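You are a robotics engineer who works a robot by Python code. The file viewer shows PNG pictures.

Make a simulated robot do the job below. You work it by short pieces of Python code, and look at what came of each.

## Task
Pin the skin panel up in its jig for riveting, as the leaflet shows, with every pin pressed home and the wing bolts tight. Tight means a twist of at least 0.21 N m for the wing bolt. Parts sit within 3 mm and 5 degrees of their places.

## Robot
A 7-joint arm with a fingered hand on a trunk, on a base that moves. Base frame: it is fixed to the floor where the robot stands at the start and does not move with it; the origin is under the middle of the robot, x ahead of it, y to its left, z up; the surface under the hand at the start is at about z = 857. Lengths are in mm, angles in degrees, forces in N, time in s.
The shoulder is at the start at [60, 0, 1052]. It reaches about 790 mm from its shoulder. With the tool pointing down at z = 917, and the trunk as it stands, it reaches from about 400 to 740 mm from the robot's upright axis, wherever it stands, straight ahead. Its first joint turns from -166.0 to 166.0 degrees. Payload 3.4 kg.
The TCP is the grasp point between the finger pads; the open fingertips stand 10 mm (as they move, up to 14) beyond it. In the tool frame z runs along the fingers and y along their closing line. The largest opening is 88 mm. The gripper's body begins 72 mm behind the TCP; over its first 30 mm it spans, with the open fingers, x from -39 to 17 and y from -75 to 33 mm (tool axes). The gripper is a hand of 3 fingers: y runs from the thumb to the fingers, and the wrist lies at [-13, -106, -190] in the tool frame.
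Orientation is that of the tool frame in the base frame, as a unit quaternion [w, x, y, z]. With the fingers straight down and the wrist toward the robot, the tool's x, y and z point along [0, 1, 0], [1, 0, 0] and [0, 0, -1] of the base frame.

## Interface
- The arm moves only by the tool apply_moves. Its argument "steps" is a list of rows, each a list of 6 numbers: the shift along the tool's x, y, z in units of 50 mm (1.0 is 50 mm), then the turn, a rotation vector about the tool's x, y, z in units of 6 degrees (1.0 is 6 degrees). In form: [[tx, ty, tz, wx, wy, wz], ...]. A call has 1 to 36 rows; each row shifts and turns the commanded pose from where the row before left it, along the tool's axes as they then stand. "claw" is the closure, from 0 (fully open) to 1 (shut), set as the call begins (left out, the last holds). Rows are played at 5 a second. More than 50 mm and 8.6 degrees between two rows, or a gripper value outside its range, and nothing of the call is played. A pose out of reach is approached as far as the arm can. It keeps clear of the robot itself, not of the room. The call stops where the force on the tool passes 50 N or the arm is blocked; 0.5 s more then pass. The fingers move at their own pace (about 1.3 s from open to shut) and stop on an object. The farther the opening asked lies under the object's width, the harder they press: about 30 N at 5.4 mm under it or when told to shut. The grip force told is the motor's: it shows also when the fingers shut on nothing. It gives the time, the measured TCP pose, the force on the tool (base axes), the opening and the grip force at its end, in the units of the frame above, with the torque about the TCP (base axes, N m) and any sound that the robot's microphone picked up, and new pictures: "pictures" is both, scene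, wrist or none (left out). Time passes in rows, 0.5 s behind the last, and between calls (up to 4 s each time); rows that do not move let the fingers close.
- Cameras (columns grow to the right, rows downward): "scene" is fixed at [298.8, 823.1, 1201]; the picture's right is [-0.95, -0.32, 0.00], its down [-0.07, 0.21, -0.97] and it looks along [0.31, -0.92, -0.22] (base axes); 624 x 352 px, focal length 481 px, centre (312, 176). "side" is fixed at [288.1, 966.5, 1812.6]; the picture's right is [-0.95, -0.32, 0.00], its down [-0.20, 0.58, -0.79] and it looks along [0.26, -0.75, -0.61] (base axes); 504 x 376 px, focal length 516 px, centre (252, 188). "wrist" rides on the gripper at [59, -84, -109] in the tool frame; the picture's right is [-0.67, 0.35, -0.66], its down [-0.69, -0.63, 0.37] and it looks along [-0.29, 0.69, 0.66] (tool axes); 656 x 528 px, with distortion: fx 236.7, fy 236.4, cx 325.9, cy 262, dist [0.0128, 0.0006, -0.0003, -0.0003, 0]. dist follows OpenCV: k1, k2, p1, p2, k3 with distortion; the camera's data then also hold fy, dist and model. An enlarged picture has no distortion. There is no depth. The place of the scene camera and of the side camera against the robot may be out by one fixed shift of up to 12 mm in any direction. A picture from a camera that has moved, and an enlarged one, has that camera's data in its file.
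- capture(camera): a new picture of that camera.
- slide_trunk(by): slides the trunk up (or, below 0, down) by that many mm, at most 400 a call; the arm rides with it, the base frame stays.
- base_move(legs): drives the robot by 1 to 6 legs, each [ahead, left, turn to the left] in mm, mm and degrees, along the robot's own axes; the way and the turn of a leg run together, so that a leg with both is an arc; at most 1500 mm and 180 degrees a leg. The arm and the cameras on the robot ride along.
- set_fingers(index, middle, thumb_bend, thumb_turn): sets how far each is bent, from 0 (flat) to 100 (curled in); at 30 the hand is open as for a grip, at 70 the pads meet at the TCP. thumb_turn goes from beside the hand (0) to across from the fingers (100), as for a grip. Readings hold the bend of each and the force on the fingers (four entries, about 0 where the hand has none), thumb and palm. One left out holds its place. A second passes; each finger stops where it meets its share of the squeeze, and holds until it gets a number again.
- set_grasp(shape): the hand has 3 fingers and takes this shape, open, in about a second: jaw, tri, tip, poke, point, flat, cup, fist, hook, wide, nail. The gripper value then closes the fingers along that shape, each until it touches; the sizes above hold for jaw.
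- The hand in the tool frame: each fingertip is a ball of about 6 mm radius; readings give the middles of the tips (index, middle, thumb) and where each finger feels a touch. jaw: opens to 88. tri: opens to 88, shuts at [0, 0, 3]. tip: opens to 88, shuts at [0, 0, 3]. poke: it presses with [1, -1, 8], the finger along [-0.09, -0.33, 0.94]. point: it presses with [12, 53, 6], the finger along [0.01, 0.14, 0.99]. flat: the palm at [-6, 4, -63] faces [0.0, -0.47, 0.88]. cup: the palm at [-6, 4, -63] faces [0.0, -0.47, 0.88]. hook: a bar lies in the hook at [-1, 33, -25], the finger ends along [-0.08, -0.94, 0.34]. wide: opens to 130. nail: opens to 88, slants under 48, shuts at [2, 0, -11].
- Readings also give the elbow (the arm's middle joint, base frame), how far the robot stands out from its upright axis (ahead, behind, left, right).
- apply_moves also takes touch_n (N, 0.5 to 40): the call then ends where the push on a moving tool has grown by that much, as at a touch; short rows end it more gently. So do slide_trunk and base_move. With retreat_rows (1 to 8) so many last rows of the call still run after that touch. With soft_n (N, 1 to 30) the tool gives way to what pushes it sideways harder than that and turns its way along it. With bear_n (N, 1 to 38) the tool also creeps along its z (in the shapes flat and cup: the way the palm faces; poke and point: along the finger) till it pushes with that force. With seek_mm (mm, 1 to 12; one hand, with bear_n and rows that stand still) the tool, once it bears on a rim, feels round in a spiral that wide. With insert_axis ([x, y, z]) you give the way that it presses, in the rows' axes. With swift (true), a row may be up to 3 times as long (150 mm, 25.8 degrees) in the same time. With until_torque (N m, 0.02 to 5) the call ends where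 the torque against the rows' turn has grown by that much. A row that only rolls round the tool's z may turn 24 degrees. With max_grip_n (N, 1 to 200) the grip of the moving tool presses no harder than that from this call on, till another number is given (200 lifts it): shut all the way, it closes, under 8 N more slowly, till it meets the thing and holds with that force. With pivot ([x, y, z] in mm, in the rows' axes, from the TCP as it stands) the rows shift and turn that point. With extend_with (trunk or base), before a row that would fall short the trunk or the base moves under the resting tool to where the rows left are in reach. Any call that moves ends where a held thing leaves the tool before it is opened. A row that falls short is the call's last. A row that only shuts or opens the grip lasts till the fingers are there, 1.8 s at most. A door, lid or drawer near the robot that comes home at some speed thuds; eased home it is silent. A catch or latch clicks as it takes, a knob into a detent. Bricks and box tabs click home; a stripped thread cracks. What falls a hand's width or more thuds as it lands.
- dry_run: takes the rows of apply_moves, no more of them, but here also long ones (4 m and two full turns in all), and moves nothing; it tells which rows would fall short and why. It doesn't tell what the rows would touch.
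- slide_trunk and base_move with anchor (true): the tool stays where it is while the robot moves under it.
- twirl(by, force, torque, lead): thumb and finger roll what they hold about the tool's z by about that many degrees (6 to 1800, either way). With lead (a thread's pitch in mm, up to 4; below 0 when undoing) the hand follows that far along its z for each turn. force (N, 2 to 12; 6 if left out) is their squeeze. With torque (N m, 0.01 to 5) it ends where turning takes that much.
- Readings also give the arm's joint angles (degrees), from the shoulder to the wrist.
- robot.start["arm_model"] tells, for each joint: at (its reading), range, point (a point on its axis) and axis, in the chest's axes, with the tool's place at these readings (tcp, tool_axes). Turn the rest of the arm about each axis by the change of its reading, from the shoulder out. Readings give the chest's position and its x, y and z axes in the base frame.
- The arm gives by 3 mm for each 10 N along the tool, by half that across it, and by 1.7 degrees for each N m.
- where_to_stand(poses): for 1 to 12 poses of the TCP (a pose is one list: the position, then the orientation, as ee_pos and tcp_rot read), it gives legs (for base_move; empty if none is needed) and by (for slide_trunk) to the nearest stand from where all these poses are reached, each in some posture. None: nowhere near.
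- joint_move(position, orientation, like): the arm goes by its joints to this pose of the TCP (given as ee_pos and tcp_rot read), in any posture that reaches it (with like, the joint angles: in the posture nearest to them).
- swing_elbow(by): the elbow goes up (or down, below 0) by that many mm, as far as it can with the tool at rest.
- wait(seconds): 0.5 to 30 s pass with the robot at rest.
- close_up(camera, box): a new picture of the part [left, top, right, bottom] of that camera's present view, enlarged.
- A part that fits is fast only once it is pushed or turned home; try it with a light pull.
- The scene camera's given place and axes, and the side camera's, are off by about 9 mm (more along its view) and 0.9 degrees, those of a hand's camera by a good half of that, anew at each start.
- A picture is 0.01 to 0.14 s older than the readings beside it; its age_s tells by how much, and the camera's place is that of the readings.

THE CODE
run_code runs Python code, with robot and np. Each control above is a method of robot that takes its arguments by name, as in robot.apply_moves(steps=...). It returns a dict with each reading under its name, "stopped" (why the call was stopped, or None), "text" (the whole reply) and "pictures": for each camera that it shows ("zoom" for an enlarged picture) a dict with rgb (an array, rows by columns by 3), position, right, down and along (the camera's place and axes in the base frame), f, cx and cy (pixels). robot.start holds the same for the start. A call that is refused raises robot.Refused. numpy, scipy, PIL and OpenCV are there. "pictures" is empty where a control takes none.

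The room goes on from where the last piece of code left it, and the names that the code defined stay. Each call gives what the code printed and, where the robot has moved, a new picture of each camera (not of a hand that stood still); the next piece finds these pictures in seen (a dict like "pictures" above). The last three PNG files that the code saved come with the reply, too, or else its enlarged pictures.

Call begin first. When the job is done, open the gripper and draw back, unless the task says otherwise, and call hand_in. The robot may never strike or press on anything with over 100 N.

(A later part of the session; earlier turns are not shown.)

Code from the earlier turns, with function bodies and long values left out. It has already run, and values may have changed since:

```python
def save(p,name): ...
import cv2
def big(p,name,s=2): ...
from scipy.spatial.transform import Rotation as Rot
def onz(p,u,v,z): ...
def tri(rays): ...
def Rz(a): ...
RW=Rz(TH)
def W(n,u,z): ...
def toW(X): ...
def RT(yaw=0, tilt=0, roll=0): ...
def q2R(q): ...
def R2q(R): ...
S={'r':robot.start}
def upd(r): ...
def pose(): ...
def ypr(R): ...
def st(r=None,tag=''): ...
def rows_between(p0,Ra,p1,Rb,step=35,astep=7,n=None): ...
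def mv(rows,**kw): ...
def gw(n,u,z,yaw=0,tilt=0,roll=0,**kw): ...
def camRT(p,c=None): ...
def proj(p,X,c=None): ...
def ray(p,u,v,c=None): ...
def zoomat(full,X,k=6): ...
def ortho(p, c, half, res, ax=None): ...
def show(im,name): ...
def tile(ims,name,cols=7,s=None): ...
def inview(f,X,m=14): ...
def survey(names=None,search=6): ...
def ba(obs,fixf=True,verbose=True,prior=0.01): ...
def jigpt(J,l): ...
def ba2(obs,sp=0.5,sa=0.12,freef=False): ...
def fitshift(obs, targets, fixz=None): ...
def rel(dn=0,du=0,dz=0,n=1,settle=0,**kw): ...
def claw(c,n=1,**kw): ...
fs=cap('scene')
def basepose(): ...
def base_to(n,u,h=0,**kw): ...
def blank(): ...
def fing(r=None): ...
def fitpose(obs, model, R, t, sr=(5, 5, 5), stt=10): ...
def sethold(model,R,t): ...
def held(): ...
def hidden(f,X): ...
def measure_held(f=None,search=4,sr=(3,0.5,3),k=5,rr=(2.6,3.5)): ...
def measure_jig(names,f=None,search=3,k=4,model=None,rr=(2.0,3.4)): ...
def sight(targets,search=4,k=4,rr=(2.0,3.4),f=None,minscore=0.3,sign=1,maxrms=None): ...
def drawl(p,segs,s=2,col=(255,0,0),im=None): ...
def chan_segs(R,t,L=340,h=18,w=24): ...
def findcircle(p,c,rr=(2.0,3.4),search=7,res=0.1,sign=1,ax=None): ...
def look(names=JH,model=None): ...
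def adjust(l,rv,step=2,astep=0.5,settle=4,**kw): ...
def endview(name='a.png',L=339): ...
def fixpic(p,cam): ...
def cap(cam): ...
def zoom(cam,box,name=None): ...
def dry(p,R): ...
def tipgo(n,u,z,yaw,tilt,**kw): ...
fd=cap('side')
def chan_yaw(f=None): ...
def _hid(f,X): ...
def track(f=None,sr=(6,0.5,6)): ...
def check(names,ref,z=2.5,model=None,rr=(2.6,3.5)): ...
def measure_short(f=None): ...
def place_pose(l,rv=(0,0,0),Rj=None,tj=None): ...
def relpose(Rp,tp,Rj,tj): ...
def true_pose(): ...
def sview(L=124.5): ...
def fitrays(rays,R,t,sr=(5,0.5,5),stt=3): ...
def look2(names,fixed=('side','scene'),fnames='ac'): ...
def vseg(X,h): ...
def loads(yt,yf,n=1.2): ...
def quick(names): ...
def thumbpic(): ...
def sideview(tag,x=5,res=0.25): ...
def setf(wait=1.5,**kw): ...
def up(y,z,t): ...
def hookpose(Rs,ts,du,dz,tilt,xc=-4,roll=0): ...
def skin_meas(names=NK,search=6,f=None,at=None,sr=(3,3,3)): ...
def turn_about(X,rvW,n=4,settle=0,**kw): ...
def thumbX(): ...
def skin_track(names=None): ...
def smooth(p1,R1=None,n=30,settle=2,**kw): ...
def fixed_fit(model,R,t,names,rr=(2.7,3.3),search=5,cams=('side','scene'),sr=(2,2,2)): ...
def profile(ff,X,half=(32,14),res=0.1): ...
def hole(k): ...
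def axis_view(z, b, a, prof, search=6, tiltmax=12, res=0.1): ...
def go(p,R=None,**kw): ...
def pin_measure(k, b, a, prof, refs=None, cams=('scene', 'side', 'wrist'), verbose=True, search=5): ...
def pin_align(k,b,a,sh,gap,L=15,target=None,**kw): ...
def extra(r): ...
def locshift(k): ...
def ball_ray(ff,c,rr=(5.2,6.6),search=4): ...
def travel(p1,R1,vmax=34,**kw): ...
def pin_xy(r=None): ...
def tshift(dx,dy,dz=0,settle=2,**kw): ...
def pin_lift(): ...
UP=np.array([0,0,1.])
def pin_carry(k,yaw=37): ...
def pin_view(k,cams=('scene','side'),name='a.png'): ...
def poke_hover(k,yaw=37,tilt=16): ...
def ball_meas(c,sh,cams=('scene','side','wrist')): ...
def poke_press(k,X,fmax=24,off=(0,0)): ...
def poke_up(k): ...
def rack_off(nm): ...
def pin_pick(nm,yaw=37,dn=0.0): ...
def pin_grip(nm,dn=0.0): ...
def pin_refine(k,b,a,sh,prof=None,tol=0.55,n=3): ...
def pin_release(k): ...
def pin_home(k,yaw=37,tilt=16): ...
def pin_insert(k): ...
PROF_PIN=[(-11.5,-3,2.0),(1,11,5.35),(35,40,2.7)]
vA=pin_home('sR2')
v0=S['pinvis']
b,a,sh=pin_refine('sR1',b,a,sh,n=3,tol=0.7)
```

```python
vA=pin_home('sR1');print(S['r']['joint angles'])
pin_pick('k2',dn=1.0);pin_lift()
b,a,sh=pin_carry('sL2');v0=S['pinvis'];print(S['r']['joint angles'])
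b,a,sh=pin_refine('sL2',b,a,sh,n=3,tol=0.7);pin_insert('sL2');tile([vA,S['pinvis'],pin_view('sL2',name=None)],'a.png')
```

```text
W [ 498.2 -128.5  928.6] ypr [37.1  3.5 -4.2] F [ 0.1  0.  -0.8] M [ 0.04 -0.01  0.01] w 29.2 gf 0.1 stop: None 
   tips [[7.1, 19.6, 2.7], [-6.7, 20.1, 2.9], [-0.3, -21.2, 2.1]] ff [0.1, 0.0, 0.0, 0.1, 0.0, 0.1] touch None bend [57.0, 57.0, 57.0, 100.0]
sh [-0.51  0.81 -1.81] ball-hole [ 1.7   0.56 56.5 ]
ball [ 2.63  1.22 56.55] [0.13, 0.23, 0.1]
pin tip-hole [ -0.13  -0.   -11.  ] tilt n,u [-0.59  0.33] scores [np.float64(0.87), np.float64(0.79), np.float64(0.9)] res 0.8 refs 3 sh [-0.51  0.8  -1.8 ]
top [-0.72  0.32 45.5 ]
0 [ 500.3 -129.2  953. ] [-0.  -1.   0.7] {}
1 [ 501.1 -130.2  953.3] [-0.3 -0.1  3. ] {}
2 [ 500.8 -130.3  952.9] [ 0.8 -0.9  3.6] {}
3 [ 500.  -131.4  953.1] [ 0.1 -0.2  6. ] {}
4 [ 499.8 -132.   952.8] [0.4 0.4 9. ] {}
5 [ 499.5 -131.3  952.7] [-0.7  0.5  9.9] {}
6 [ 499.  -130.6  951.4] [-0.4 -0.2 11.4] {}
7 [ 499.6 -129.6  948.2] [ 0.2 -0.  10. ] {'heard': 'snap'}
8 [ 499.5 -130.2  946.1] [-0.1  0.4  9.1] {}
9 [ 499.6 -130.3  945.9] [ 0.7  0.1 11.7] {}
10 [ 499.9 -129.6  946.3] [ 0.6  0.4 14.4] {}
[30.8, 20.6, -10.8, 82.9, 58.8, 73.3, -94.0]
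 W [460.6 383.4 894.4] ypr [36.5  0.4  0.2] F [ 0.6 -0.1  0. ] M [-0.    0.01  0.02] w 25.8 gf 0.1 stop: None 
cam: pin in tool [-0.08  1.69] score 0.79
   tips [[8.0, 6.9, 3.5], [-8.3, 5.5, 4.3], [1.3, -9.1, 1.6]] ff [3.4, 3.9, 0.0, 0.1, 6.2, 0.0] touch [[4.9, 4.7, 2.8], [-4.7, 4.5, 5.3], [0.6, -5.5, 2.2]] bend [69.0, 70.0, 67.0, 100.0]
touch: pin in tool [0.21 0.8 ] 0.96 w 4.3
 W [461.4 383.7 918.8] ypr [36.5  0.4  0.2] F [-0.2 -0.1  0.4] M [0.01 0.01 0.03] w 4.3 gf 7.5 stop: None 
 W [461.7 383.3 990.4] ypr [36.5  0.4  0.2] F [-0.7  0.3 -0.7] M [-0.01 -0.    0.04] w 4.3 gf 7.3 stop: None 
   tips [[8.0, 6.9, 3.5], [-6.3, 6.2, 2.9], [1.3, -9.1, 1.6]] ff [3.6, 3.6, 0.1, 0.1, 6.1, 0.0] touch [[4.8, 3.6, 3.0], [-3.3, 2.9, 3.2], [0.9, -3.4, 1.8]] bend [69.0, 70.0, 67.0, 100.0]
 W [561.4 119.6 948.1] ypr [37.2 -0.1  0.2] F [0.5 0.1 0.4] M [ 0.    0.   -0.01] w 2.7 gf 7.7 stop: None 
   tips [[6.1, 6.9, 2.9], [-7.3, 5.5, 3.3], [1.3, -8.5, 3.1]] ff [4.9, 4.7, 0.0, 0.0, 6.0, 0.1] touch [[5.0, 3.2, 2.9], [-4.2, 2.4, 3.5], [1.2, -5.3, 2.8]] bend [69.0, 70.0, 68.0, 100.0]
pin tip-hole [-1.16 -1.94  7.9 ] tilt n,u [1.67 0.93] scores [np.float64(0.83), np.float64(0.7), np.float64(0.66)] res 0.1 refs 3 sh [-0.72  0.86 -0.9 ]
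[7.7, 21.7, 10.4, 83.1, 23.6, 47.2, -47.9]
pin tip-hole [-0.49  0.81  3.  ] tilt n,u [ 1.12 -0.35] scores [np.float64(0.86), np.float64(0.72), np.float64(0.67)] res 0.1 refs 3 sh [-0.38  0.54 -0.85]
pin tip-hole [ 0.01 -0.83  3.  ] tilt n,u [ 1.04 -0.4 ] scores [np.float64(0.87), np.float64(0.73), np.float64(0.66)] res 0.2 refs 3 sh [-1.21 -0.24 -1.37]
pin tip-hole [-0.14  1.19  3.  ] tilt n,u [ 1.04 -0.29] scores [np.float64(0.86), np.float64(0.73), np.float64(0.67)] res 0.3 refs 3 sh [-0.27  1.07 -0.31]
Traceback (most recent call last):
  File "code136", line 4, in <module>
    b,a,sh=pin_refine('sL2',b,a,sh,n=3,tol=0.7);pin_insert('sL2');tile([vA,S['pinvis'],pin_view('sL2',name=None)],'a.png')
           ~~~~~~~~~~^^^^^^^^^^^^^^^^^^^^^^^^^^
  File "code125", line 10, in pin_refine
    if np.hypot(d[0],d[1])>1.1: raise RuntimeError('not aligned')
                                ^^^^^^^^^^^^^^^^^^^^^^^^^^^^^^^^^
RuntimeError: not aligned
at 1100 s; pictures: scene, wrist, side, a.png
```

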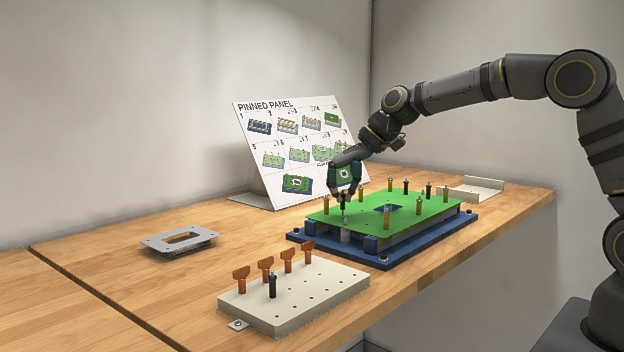

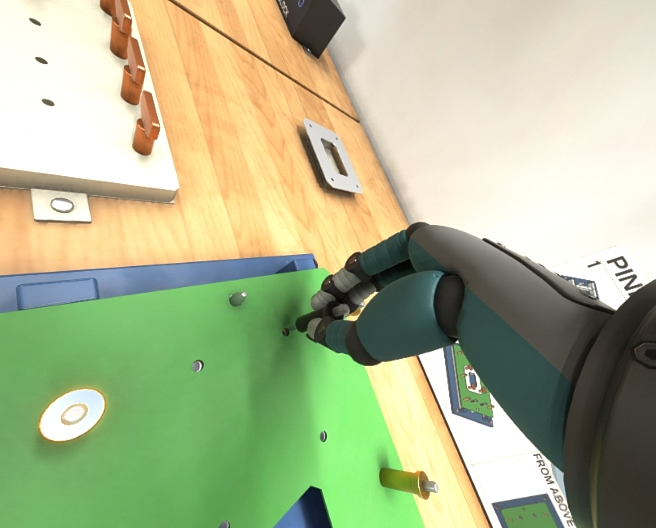

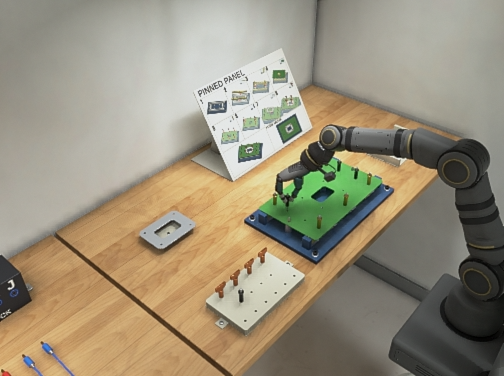

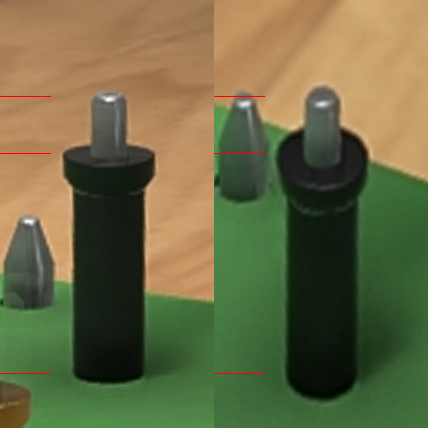

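```python
rel(du=-0.55,settle=2);b,a,sh=pin_measure('sL2',b-W(0,0.6,0),a,PROF_PIN)
d=b-15*a-hole('sL2')
if np.hypot(d[0],d[1])<1.2:
    pin_insert('sL2');tile([S['pinvis'],pin_view('sL2',name=None)],'a.png')
```

```text
pin tip-hole [-0.4   0.53  7.9 ] tilt n,u [ 1.78 -1.42] scores [np.float64(0.72), np.float64(0.5), np.float64(0.55)] res 0.3 refs 3 sh [-0.86  0.16  0.2 ]
first 10.6 True
sunk 14.4 False [-0.74 -0.84  6.5 ] [5.9, 6.8, 0.0, 0.0, 10.1, 0.0] None
at 1104 s; pictures: scene, wrist, side, a.png
```

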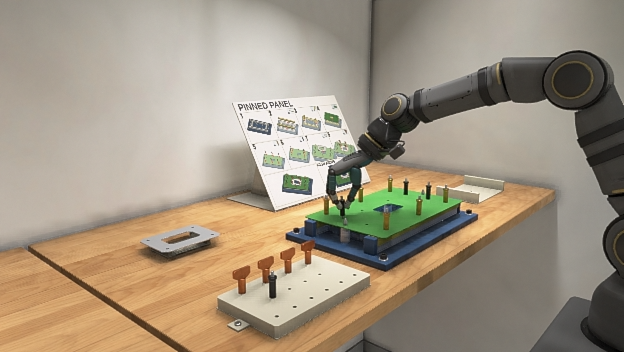

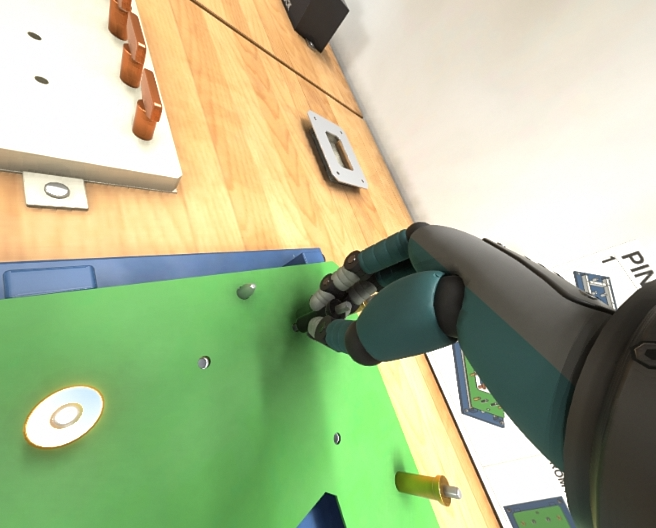

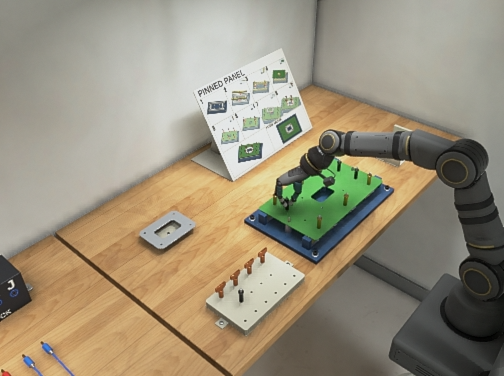

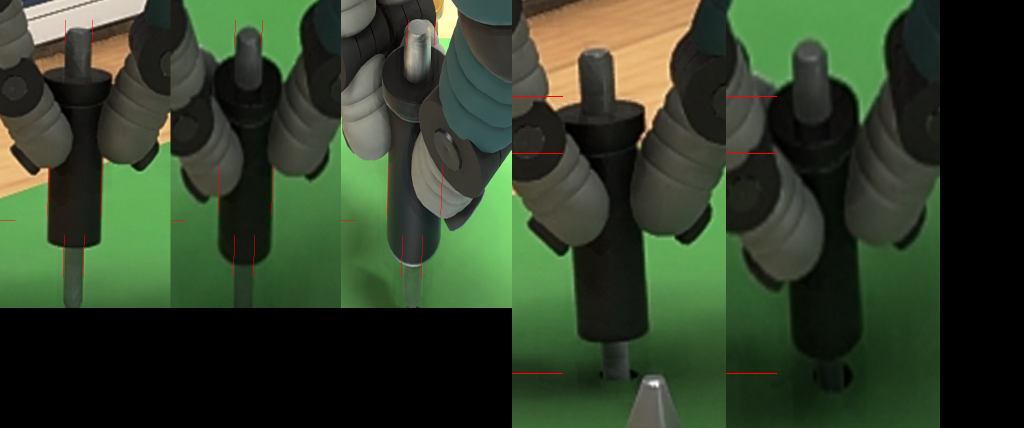

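```python
rel(dn=-1.2,du=0.5,dz=1,settle=2);st();v1=pin_view('sL2',name=None)
vA=pin_home('sL2');print(S['r']['joint angles']);tile([v1,vA],'a.png')
```

```text
W [561.8 122.  927.9] ypr [36.8  1.9 -0.2] F [ 0.5 -0.4  5. ] M [-0.02  0.   -0.01] w 3.3 gf 9.6 stop: None 
 W [562.3 121.8 927.6] ypr [36.8  1.9 -0.2] F [-0.3  0.1  1.3] M [0.01 0.03 0.  ] w 28.8 gf 0.0 stop: None 
   tips [[8.0, 19.5, 2.2], [-7.8, 20.6, 2.9], [0.0, -20.3, 1.6]] ff [0.0, 0.1, 0.0, 0.0, 0.1, 0.1] touch None bend [58.0, 57.0, 57.0, 100.0]
sh [-1.73  0.2  -0.  ] ball-hole [ 1.86 -0.79 55.49]
ball [ 2.05 -0.04 56.35] [0.09, 0.13, 0.07]
pin tip-hole [  0.07  -0.36 -10.99] tilt n,u [1.42 1.08] scores [np.float64(0.89), np.float64(0.88), np.float64(0.88)] res 0.1 refs 2 sh [-1.73  0.19 -0.  ]
top [ 1.47  0.71 45.5 ]
0 [563.1 118.9 953.9] [0.6 0.3 1. ] {}
1 [562.9 119.  953.4] [ 0.3 -0.4  2.1] {}
2 [562.  119.8 953.2] [0.4 0.5 6.4] {}
3 [560.5 118.9 951.9] [-1.6 -0.   7.6] {}
4 [560.7 118.9 951.5] [ 0.4 -0.   8.9] {}
5 [561.3 120.3 952.1] [-0.6 -0.3  9.7] {}
6 [561.6 119.3 950.5] [-0.9  0.8 12.8] {}
7 [561.8 119.5 950.1] [-1.2 -0.6 14.2] {}
8 [562.3 120.4 947.2] [-0.5 -1.3 11.3] {'heard': 'snap'}
9 [562.1 119.8 946.9] [ 0.6  0.2 12.3] {}
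10 [562.  120.2 946.8] [ 0.1 -0.3 15.3] {}
[17.9, 13.1, 16.8, 93.2, 46.1, 39.4, -67.5]
at 1129 s; pictures: scene, wrist, side, a.png
```

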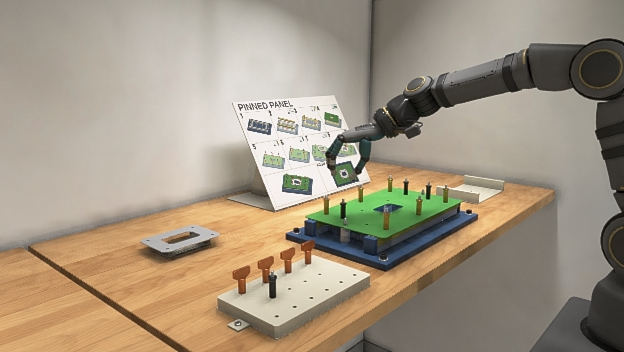

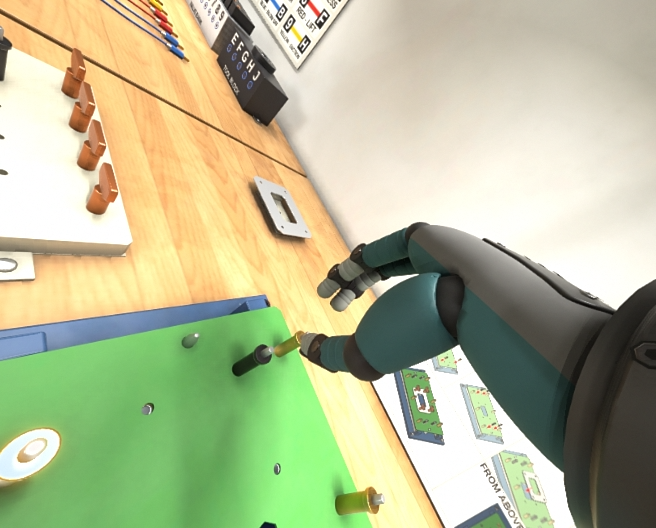

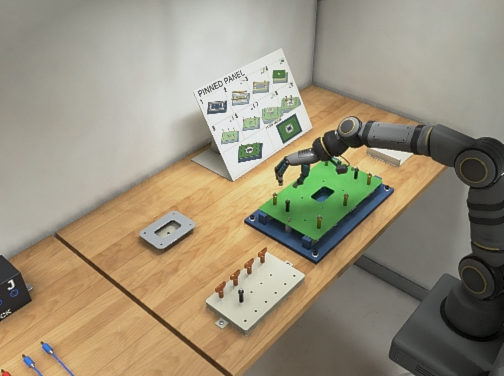

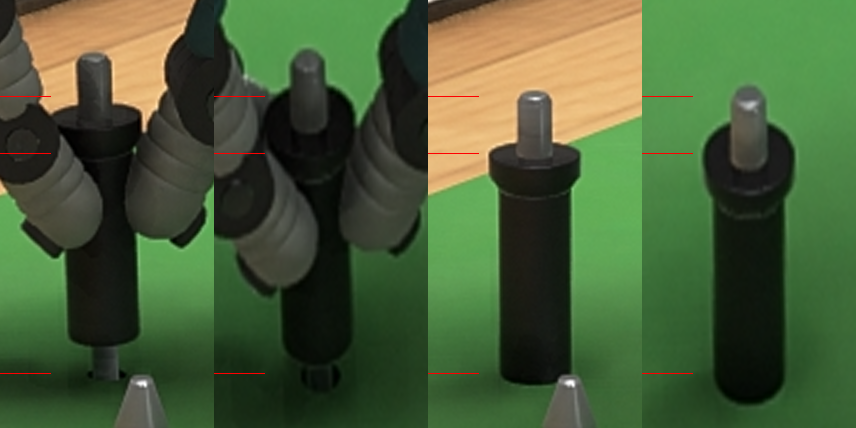

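```python
def pin_refine(k,b,a,sh,prof=None,tol=0.7,n=4):
    for it in range(n):
        d=b-15*a-hole(k);tl=np.degrees(np.hypot(a[0],a[1]))
        if np.hypot(d[0],d[1])<tol and tl<2.0 and d[2]<4: return b,a,sh
        if tl<1.8 and d[2]<4:
            dd=toW(d)*0.65;rel(dn=-dd[0],du=-dd[1],settle=2);b=b-0.65*np.array([d[0],d[1],0])
        else: b,a=pin_align(k,b,a,sh,3)
        b,a,sh=pin_measure(k,b,a,prof or PROF_PIN)
    d=b-15*a-hole(k)
    if np.hypot(d[0],d[1])>1.2: raise RuntimeError('not aligned')
    return b,a,sh
pin_pick('k3',dn=1.0);pin_lift()
b,a,sh=pin_carry('sL1');v0=S['pinvis'];print(S['r']['joint angles'])
b,a,sh=pin_refine('sL1',b,a,sh);pin_insert('sL1');tile([S['pinvis'],pin_view('sL1',name=None)],'a.png')
```

```text
W [463.6 418.5 895.3] ypr [36.6 -0.   0.4] F [-0.3  0.5 -0.1] M [ 0.04 -0.01  0.02] w 23.9 gf 0.0 stop: None 
cam: pin in tool [ 2.42 -0.29] score 0.83
   tips [[6.8, 5.2, 3.3], [-8.0, 6.4, 3.2], [0.5, -8.7, 1.8]] ff [4.6, 5.4, 0.0, 0.0, 8.4, 0.1] touch [[4.3, 3.5, 1.7], [-3.5, 2.8, 6.1], [-0.4, -5.3, 2.1]] bend [70.0, 70.0, 67.0, 100.0]
touch: pin in tool [ 0.76 -0.27] 0.19 w 3.7
 W [459.7 420.  919.6] ypr [36.6 -0.   0.4] F [ 0.7 -0.1  0.4] M [-0.02  0.01 -0.01] w 3.5 gf 9.6 stop: None 
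 W [460.3 421.1 990.1] ypr [36.6 -0.   0.4] F [0.9 0.  0.1] M [-0.02 -0.03  0.  ] w 3.5 gf 9.9 stop: None 
   tips [[6.8, 5.2, 3.3], [-8.0, 6.4, 3.2], [0.5, -8.7, 1.8]] ff [4.7, 5.4, 0.0, 0.1, 8.5, 0.0] touch [[4.0, 2.6, 3.3], [-5.0, 3.5, 4.4], [0.6, -5.6, 2.5]] bend [70.0, 70.0, 66.0, 100.0]
 W [502.6 118.5 947.4] ypr [36.8  0.1 -0.1] F [-0.2 -0.1  0.2] M [ 0.03  0.   -0.05] w 3.4 gf 7.3 stop: None 
   tips [[6.8, 5.4, 2.8], [-8.0, 6.4, 3.2], [-0.8, -9.8, 2.5]] ff [5.1, 5.3, 0.0, 0.0, 5.8, 0.0] touch [[3.6, 3.8, 3.6], [-5.4, 4.5, 3.8], [-0.7, -4.5, 2.7]] bend [70.0, 70.0, 67.0, 100.0]
pin tip-hole [ 1.37 -2.86  7.19] tilt n,u [1.3  0.96] scores [np.float64(0.84), np.float64(0.75), np.float64(0.67)] res 0.1 refs 3 sh [-1.49 -0.61 -0.84]
[4.4, 8.4, 5.5, 100.6, 29.6, 43.6, -52.8]
pin tip-hole [ 0.65 -1.03  3.  ] tilt n,u [-0.15  0.17] scores [np.float64(0.87), np.float64(0.74), np.float64(0.67)] res 0.2 refs 2 sh [-1.26  1.85 -0.  ]
pin tip-hole [-0.06  0.55  3.  ] tilt n,u [-0.04  0.06] scores [np.float64(0.89), np.float64(0.71), np.float64(0.67)] res 0.3 refs 2 sh [-0.61  0.48 -0.  ]
first 8.7 True
sunk 14.2 True [ 0.25 -1.95  1.  ] [8.8, 8.9, 0.0, 0.0, 8.3, 0.1] None
at 1157 s; pictures: scene, wrist, side, a.png
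```

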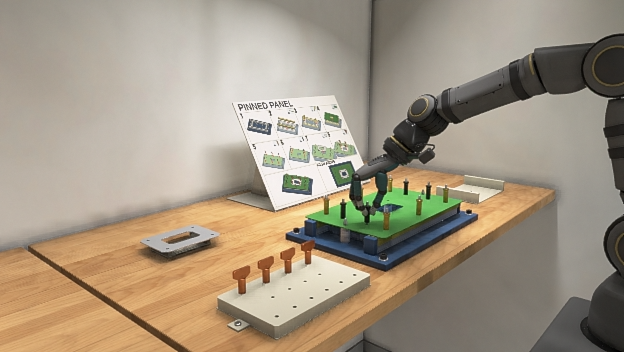

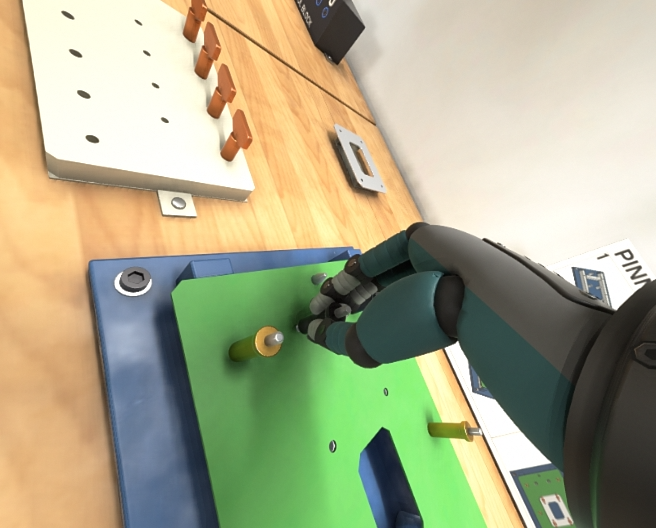

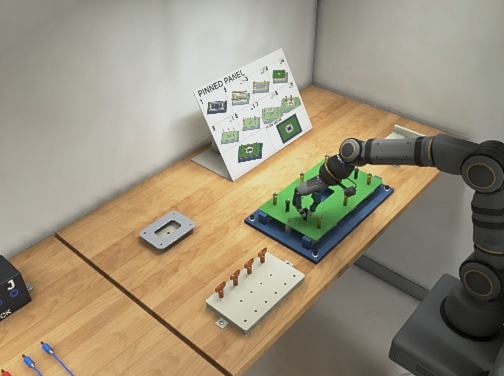

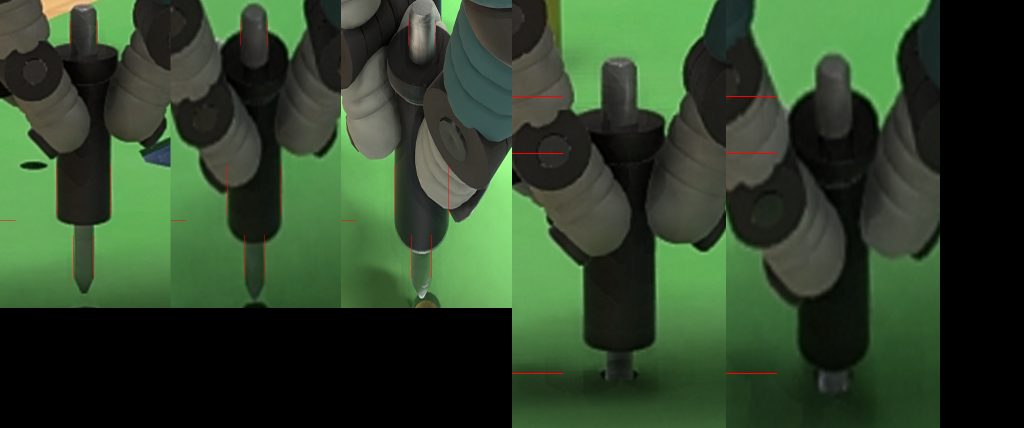

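```python
vA=pin_home('sL1');print(S['r']['joint angles'])
rel(dz=30,n=2);go(pose()[0],RT(20),astep=4)
names=['F1','F2','F3','B1','B2','B3','sL1','sL2','sR1','sR2']
tile([pin_view(k,cams=('scene',),name=None) for k in names],'a.png',cols=5)
```

```text
W [500.4 122.4 928. ] ypr [36.8  1.7 -0.1] F [ 0.3 -0.4  0.4] M [-0.   -0.02 -0.03] w 29.0 gf 0.1 stop: None 
   tips [[7.4, 20.3, 3.0], [-8.4, 19.7, 2.2], [-0.2, -21.8, 1.6]] ff [0.0, 0.0, 0.0, 0.0, 0.0, 0.1] touch None bend [57.0, 57.0, 57.0, 100.0]
sh [-1.35  1.21 -0.  ] ball-hole [ 0.95 -0.95 55.89]
ball [ 1.07 -0.51 57.02] [0.05, 0.11, 0.07]
pin tip-hole [  0.25  -0.57 -11.  ] tilt n,u [-0.49  1.08] scores [np.float64(0.9), np.float64(0.87), np.float64(0.92)] res 0.2 refs 2 sh [-1.35  1.21 -0.  ]
top [-0.23  0.5  45.5 ]
0 [502.  120.  953.9] [-1.3  0.1  0.7] {}
1 [500.7 120.3 953.3] [ 0.9 -0.5  3.4] {}
2 [501. 120. 953.] [0.7 0.3 2.9] {}
3 [502.  118.5 951.8] [ 0.5 -1.2  8.8] {}
4 [501.7 118.5 951.7] [-0.5 -0.1  9.3] {}
5 [500.6 119.8 951.4] [-0.1  0.3 11.3] {}
6 [499.7 119.6 950.8] [-0.3  0.2 13.7] {}
7 [500.3 119.7 948. ] [-0.   0.6 10.2] {'heard': 'snap'}
8 [501.3 120.2 947. ] [-0.  -0.4  9.4] {}
9 [501.  120.  946.8] [ 0.9  0.6 12.5] {}
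10 [501.9 119.9 946.6] [ 2.9  1.3 16.5] {}
[8.6, -0.1, 4.2, 108.7, 54.4, 40.9, -74.7]
at 1184 s; pictures: scene, wrist, side, a.png
```

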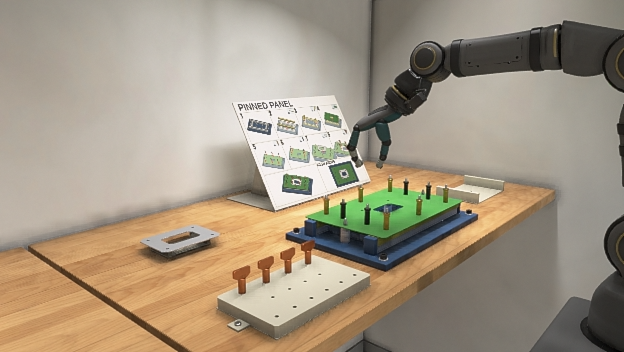

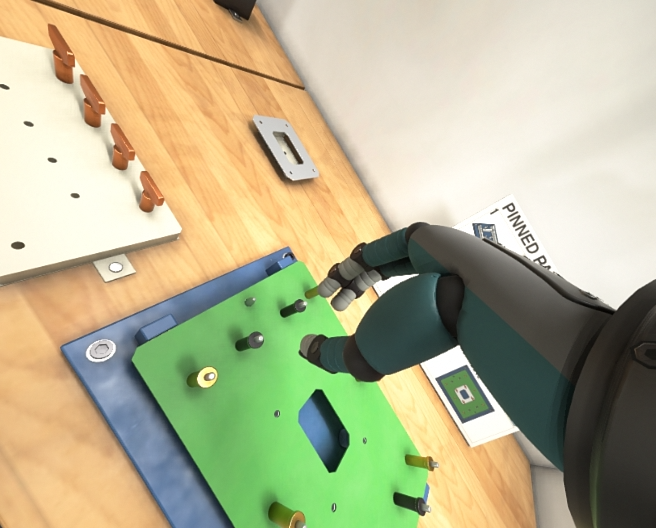

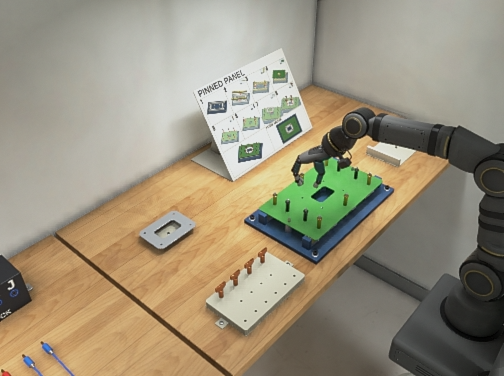

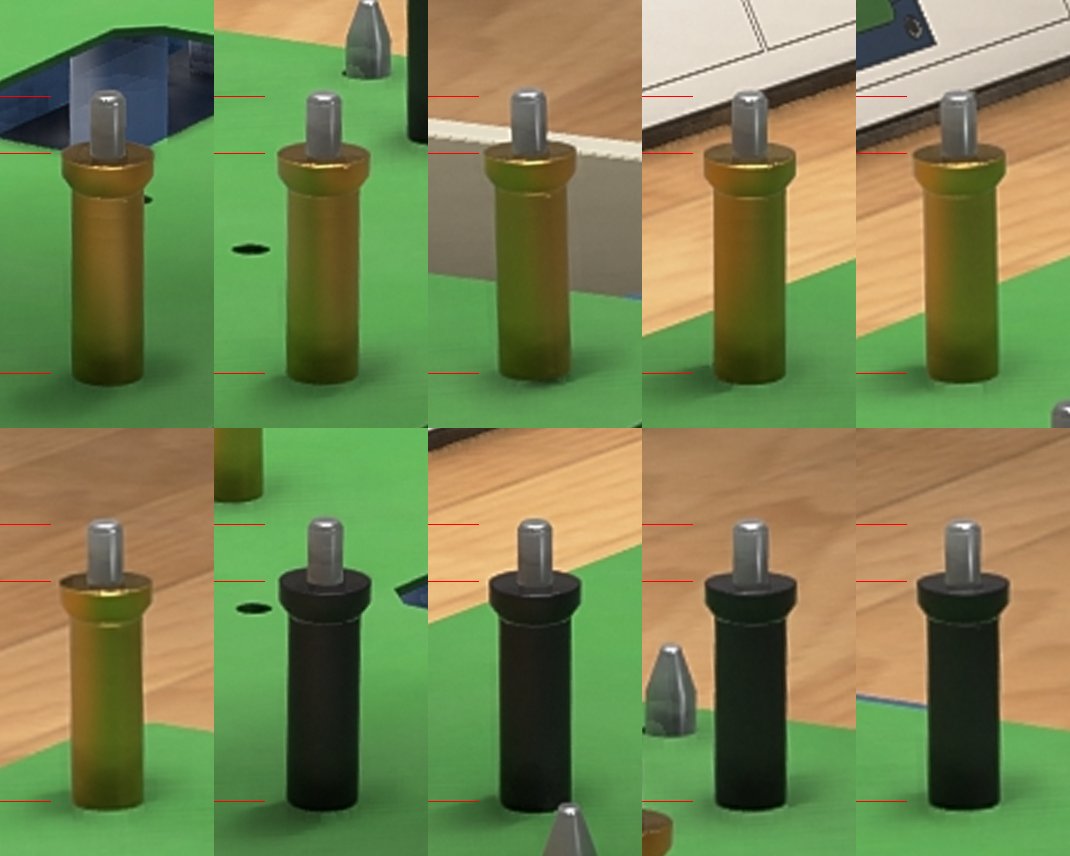

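```python
h=hole('F3');travel(np.array([h[0],h[1],1010.]),RT(37))
upd(robot.set_grasp(shape='poke'));mv([[0]*6]*2,max_grip_n=200)
c,sh=poke_hover('F3');X,rs=ball_meas(c,sh);print('ball',toW(X-h),rs)
d=toW(h-X);rel(dn=d[0]-0.3,du=d[1],dz=d[2]+50,n=2,settle=1)
for i in range(12):
    r=rel(dz=-1.5);F=toW(r['ft_force']);print(i,toW(r['ee_pos']).round(1),F.round(1),extra(r))
    if F[2]>17 or np.hypot(F[0],F[1])>6: break
v1=pin_view('F3',name=None)
poke_up('F3');tile([v1,pin_view('F3',name=None)],'a.png')
```

```text
sh [-0.24  0.11 -0.63] ball-hole [ 0.75  0.95 55.32]
ball [ 0.57  1.18 55.66] [0.28, 0.27, 0.31]
0 [ 455.9 -130.   952. ] [0.1 1.2 0.3] {}
1 [ 457.3 -130.5  948.8] [ 0.5 -0.9  0.1] {}
2 [ 456.5 -130.9  950.2] [0.2 0.7 1.5] {}
3 [ 455.8 -130.4  947.9] [-0.4 -0.6  4. ] {}
4 [ 456.2 -130.   947.5] [-0.3 -0.1  5.1] {}
5 [ 455.4 -130.3  947.5] [ 0.4 -0.7  9. ] {}
6 [ 456.9 -130.1  947.8] [-0.1 -1.8  9.1] {}
7 [ 456.1 -130.9  946.8] [ 0.5  0.7 12.5] {}
8 [ 455.8 -130.8  946.6] [ 0.7 -0.3 15.2] {}
9 [ 455.8 -130.6  946.4] [-2.  -1.7 19.4] {}
at 1204 s; pictures: scene, wrist, side, a.png
```

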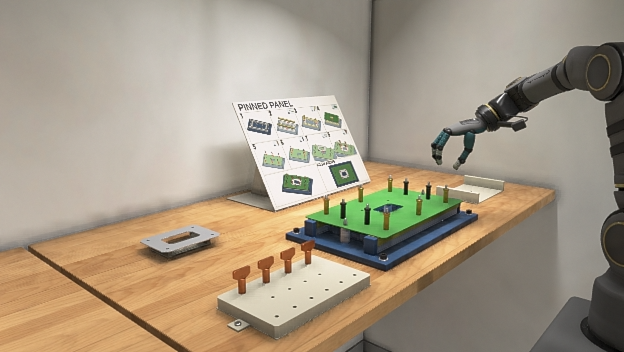

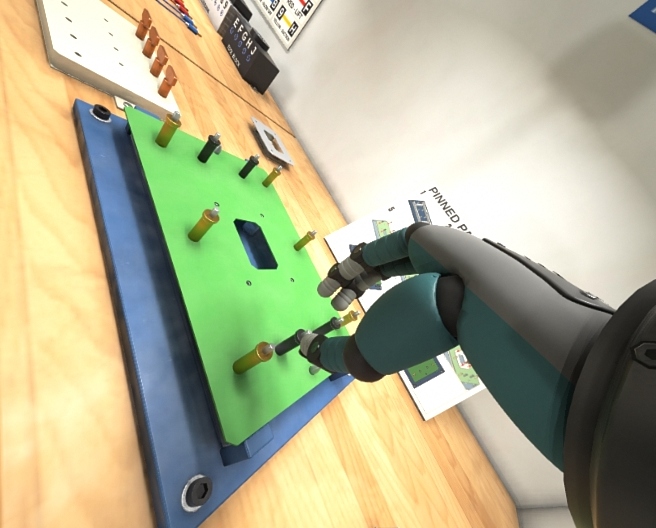

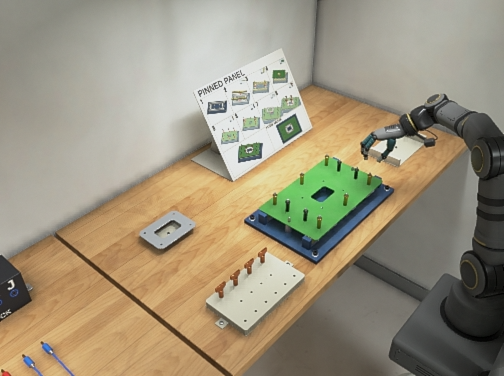

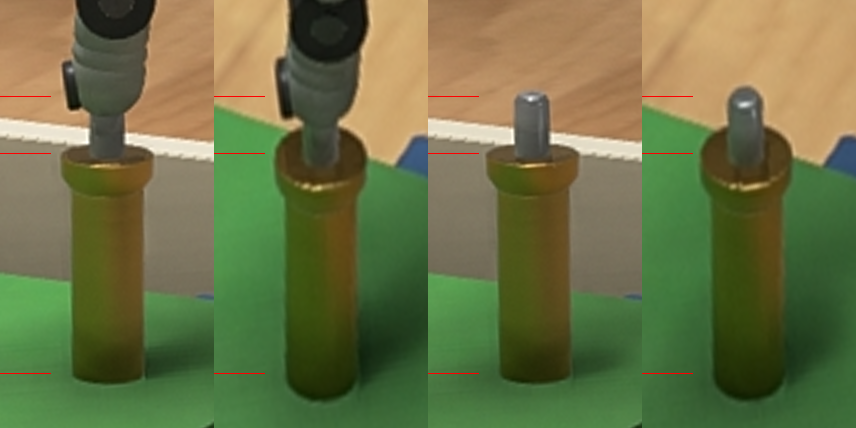

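```python
rel(dz=30,n=2);upd(robot.set_grasp(shape='jaw'));claw(0.5,2)
travel(W(540,60,1040),RT(20))
base_to(125,270);st();print(S['r']['joint angles'])
travel(W(760,360,1000),RT(0));print(S['r']['joint angles'])
f=cap('wrist');D0=W(785,365,867)
z1=zoomat(fs,D0,6);z2=zoomat(fd,D0,6);z3=zoomat(f,D0,2)
tile([z1['rgb'],z2['rgb'],z3['rgb']],'a.png',cols=3)
```

```text
base [130.  270.6  -0.1] None
 W [ 677.9  288.  1039.1] ypr [19.5 -0.2 -0.2] F [-0.3 -0.2  0.2] M [ 0.02 -0.02 -0.01] w 43.1 gf 0.1 stop: None 
[6.5, 11.5, 2.9, 79.7, 16.1, 55.5, -29.0]
[-11.4, 30.6, -3.1, 60.5, -4.5, 52.4, 10.3]
at 1215 s; pictures: scene, wrist, side, a.png
```

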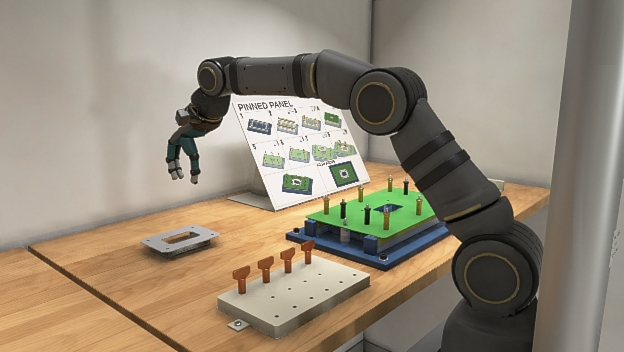

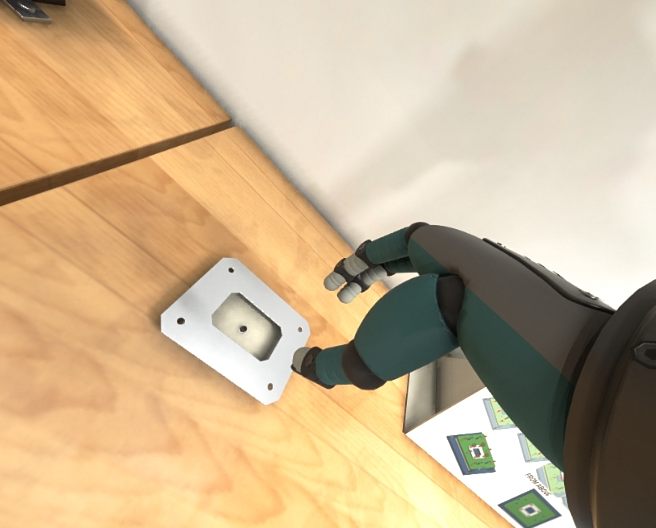

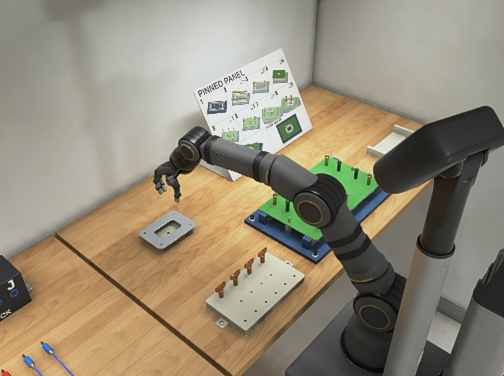

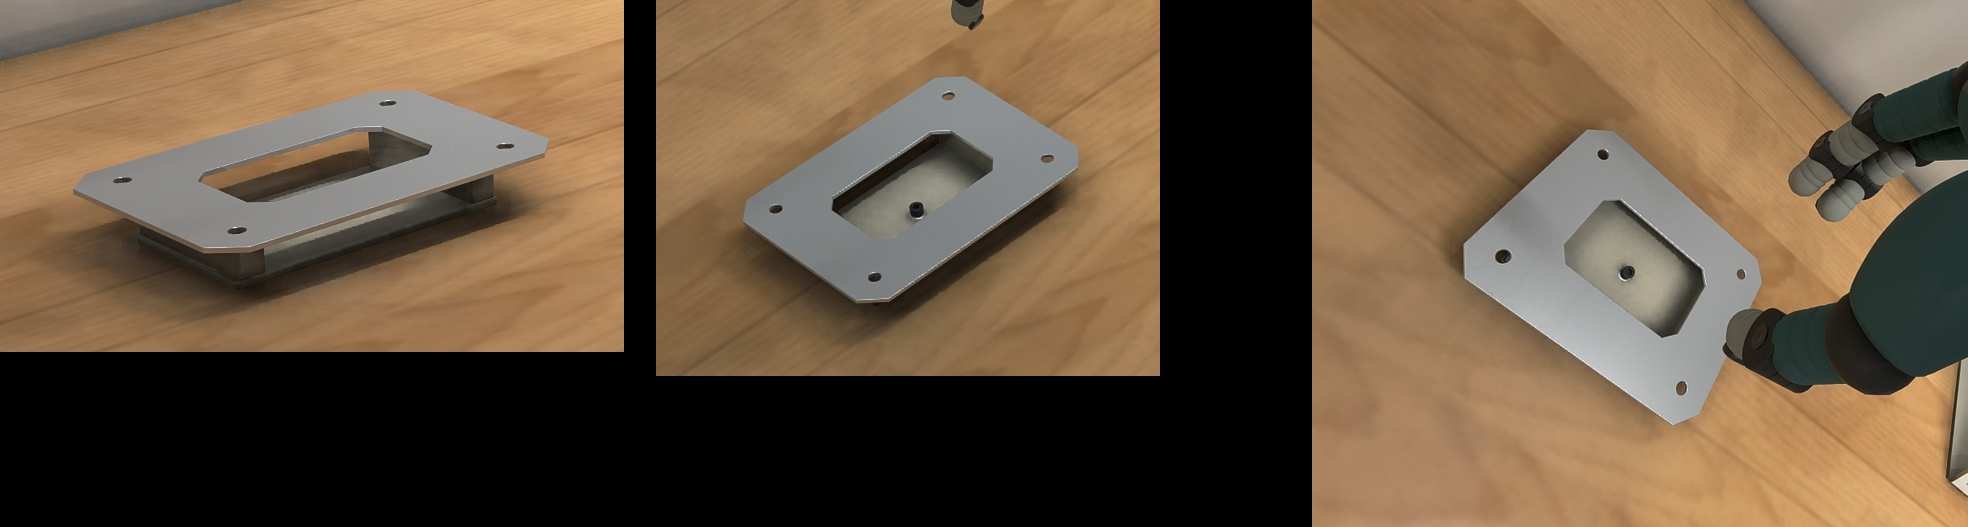

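```python
DM={'p1':np.array([-34,52,0.]),'p2':np.array([34,52,0.]),'p3':np.array([-34,-52,0.]),'p4':np.array([34,-52,0.])}
T={k:D0+RW@v for k,v in DM.items()}
o=sight(T,f=f,rr=(2.6,3.4),search=7,k=4)
print({k:(toW(d['X']).round(1),round(d['r'],2),round(d['score'],2)) for k,d in o.items()});tile(S['ims'],'a.png')
```

```text
{'p1': (array([750.3, 416.9, 867. ]), np.float64(2.89), np.float64(0.95)), 'p2': (array([820.5, 416.7, 867. ]), np.float64(3.07), np.float64(0.96)), 'p3': (array([750.3, 310. , 867. ]), np.float64(3.16), np.float64(0.94)), 'p4': (array([820.2, 309.9, 867. ]), np.float64(3.11), np.float64(0.97))}
at 1215 s; pictures: a.png
```

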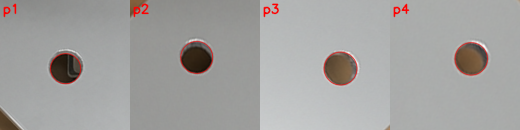

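```python
RD,tD,e=fitpose(o,DM,RW,W(783,365,873));print(toW(tD),np.degrees(Rot.from_matrix(RW.T@RD).as_rotvec()),e)
S['RB']=np.eye(3)
R2,t2,l,rv=fixed_fit(DM,RD,tD,list(DM),search=5,rr=(2.7,3.3));print(toW(t2),np.degrees(Rot.from_matrix(RW.T@R2).as_rotvec()))
z3=zoomat(f,tD,2.3)
im,X=ortho(z3,tD,(60,80),0.2,(RD[:,0],RD[:,1]))
for u in range(-70,71,10): cv2.line(im,(int((80-u)/0.2),290),(int((80-u)/0.2),310),(255,0,0),1)
for n in range(-50,51,10): cv2.line(im,(390,int((60-n)/0.2)),(410,int((60-n)/0.2)),(255,0,0),1)
zs=zoomat(fs,tD,6)
# front face, vertical plane through the near edge
im2,_=ortho(zs,t2+R2@[-49,0,-10],(16,80),0.2,(UP,R2[:,1]))
for h in range(-25,6,5): cv2.line(im2,(0,int((6-h)/0.2)),(800,int((6-h)/0.2)),(255,0,0) if h==0 else (0,0,255),1)
tile([im,im2],'a.png',cols=1)
```

```text
[782.47 364.95 873.51] [ 0.12 -0.22 -0.04] 0.08108519424767599
fixed 8 REL [249.98 369.98 -22.84] [ 0.03 -0.01 -0.01] med 0.09 max 0.12
[782.42 365.3  873.71] [ 0.03 -0.01 -0.14]
at 1215 s; pictures: a.png
```

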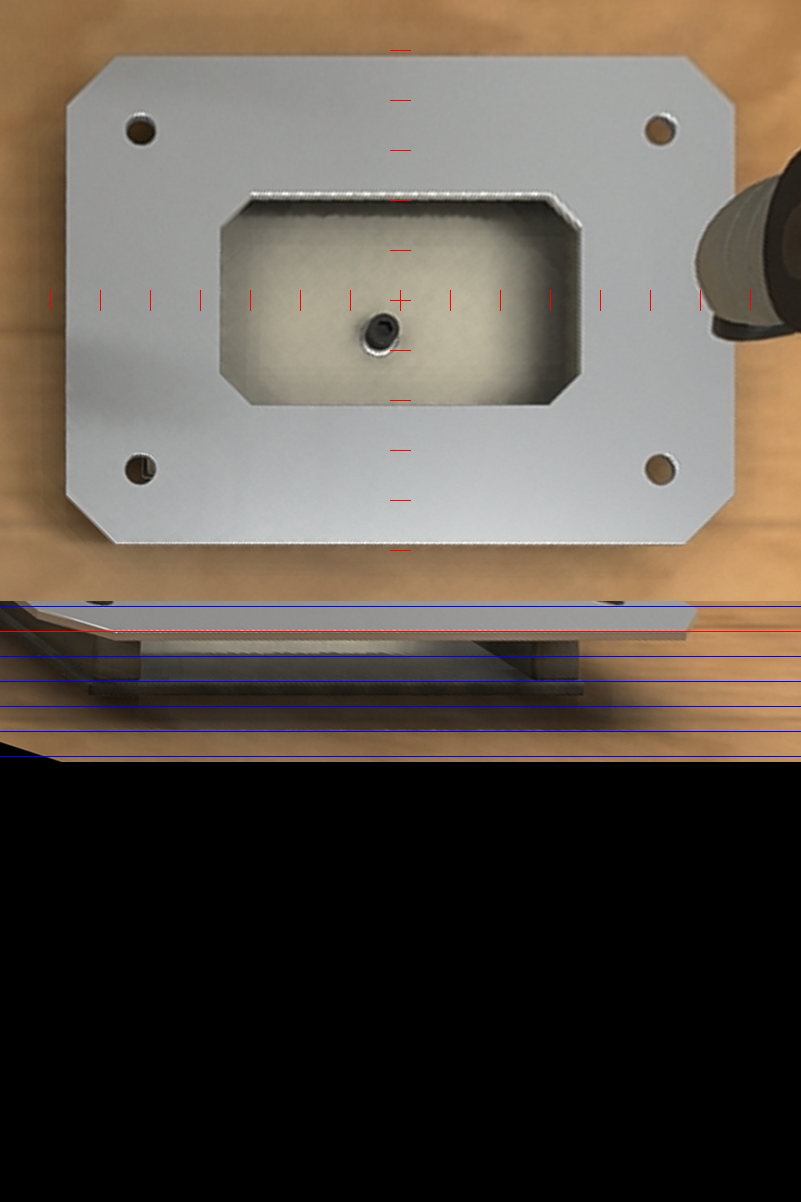

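```python
RD,tD=R2,t2
Rg=RT(90,-4)
G=tD+RD@np.array([-1.0,-51.5,0])
print(toW(Rg[:,0]),toW(Rg[:,1]),toW(Rg[:,2]))
travel(G+[0,0,60],Rg);st();print(S['r']['joint angles'],S['r']["joints allow a turn about the tool's z of"])
TT=[]
for c_ in (0.58,0.63,0.58,0.63,0.58,0.63,0.58,0.63):
    r=claw(c_,2);TT.append(r['fingertips']);print(c_,r['grip_width'],r['fingertips'])
print(np.mean(TT,0).round(2))
```

```text
[-1. -0.  0.] [-0.    1.   -0.07] [ 0.   -0.07 -1.  ]
Traceback (most recent call last):
  File "code145", line 5, in <module>
    travel(G+[0,0,60],Rg);st();print(S['r']['joint angles'],S['r']["joints allow a turn about the tool's z of"])
    ~~~~~~^^^^^^^^^^^^^^^
  File "code116", line 7, in travel
    if e>8: raise RuntimeError('fell short %.1f'%e)
            ^^^^^^^^^^^^^^^^^^^^^^^^^^^^^^^^^^^^^^^
RuntimeError: fell short 30.4
at 1219 s; pictures: scene, wrist, side
```

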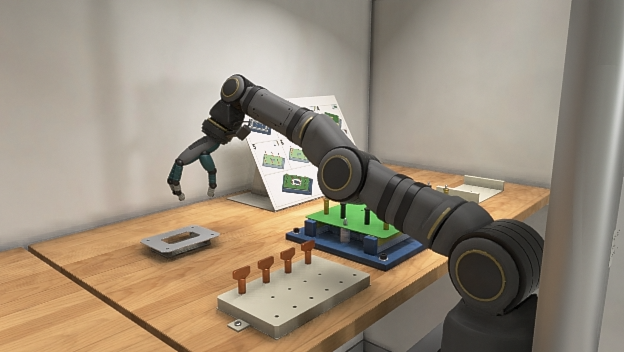

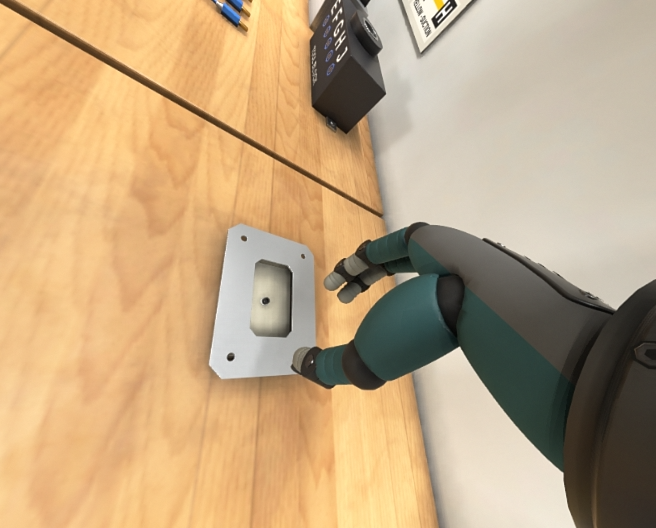

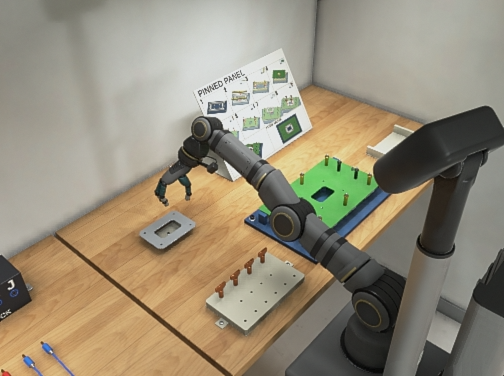

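```python
st();print(S['r']['text'])
```

```text
W [772.5 331.2 957. ] ypr [57.1 -2.3 -1.1] F [0.  0.4 0. ] M [ 0.02 -0.01 -0.03] w 43.1 gf 0.1 stop: None 
clock: 1218.9
ee_pos: [840.3, 16.2, 957.0]
tcp_rot: [-0.001, 0.462, 0.887, -0.022]
ft_force: [0.2, 0.4, 0.0]
moment: [0.01, -0.02, -0.03]
grip_width: 43.1
grasp_force: 0.1
shape: jaw
bend: [50.0, 50.0, 50.0, 100.0]
finger forces: [0.0, 0.1, 0.0, 0.0, 0.0, 0.0]
fingertips: [[4.2, 27.4, 4.3], [-8.4, 27.4, 2.6], [0.3, -28.5, 3.1]]
joint angles: [4.2, 65.4, 18.6, 8.4, 11.0, 86.6, -55.7]
elbow: [508.8, 79.8, 1029.3]
out of reach, approached as far as the arm can: row 18 (row 18: the arm is stretched; short by 4.0 mm and 5.0 degrees)
joints allow a turn about the tool's z of: [0.0, 0.0]
trunk travel left (down, up): [-426.0, 164.0]
robot x, y, heading: [222.2, 201.7, -22.2]
stands out: [689.0, 277.0, 264.0, 267.0]
chest position: [221.1, 204.6, 953.8]
chest axes: [[0.9245, -0.3812, -0.0002], [0.3812, 0.9245, -0.0005], [0.0004, 0.0004, 1.0]]
at 1219 s; pictures: none, as the robot has not moved
```

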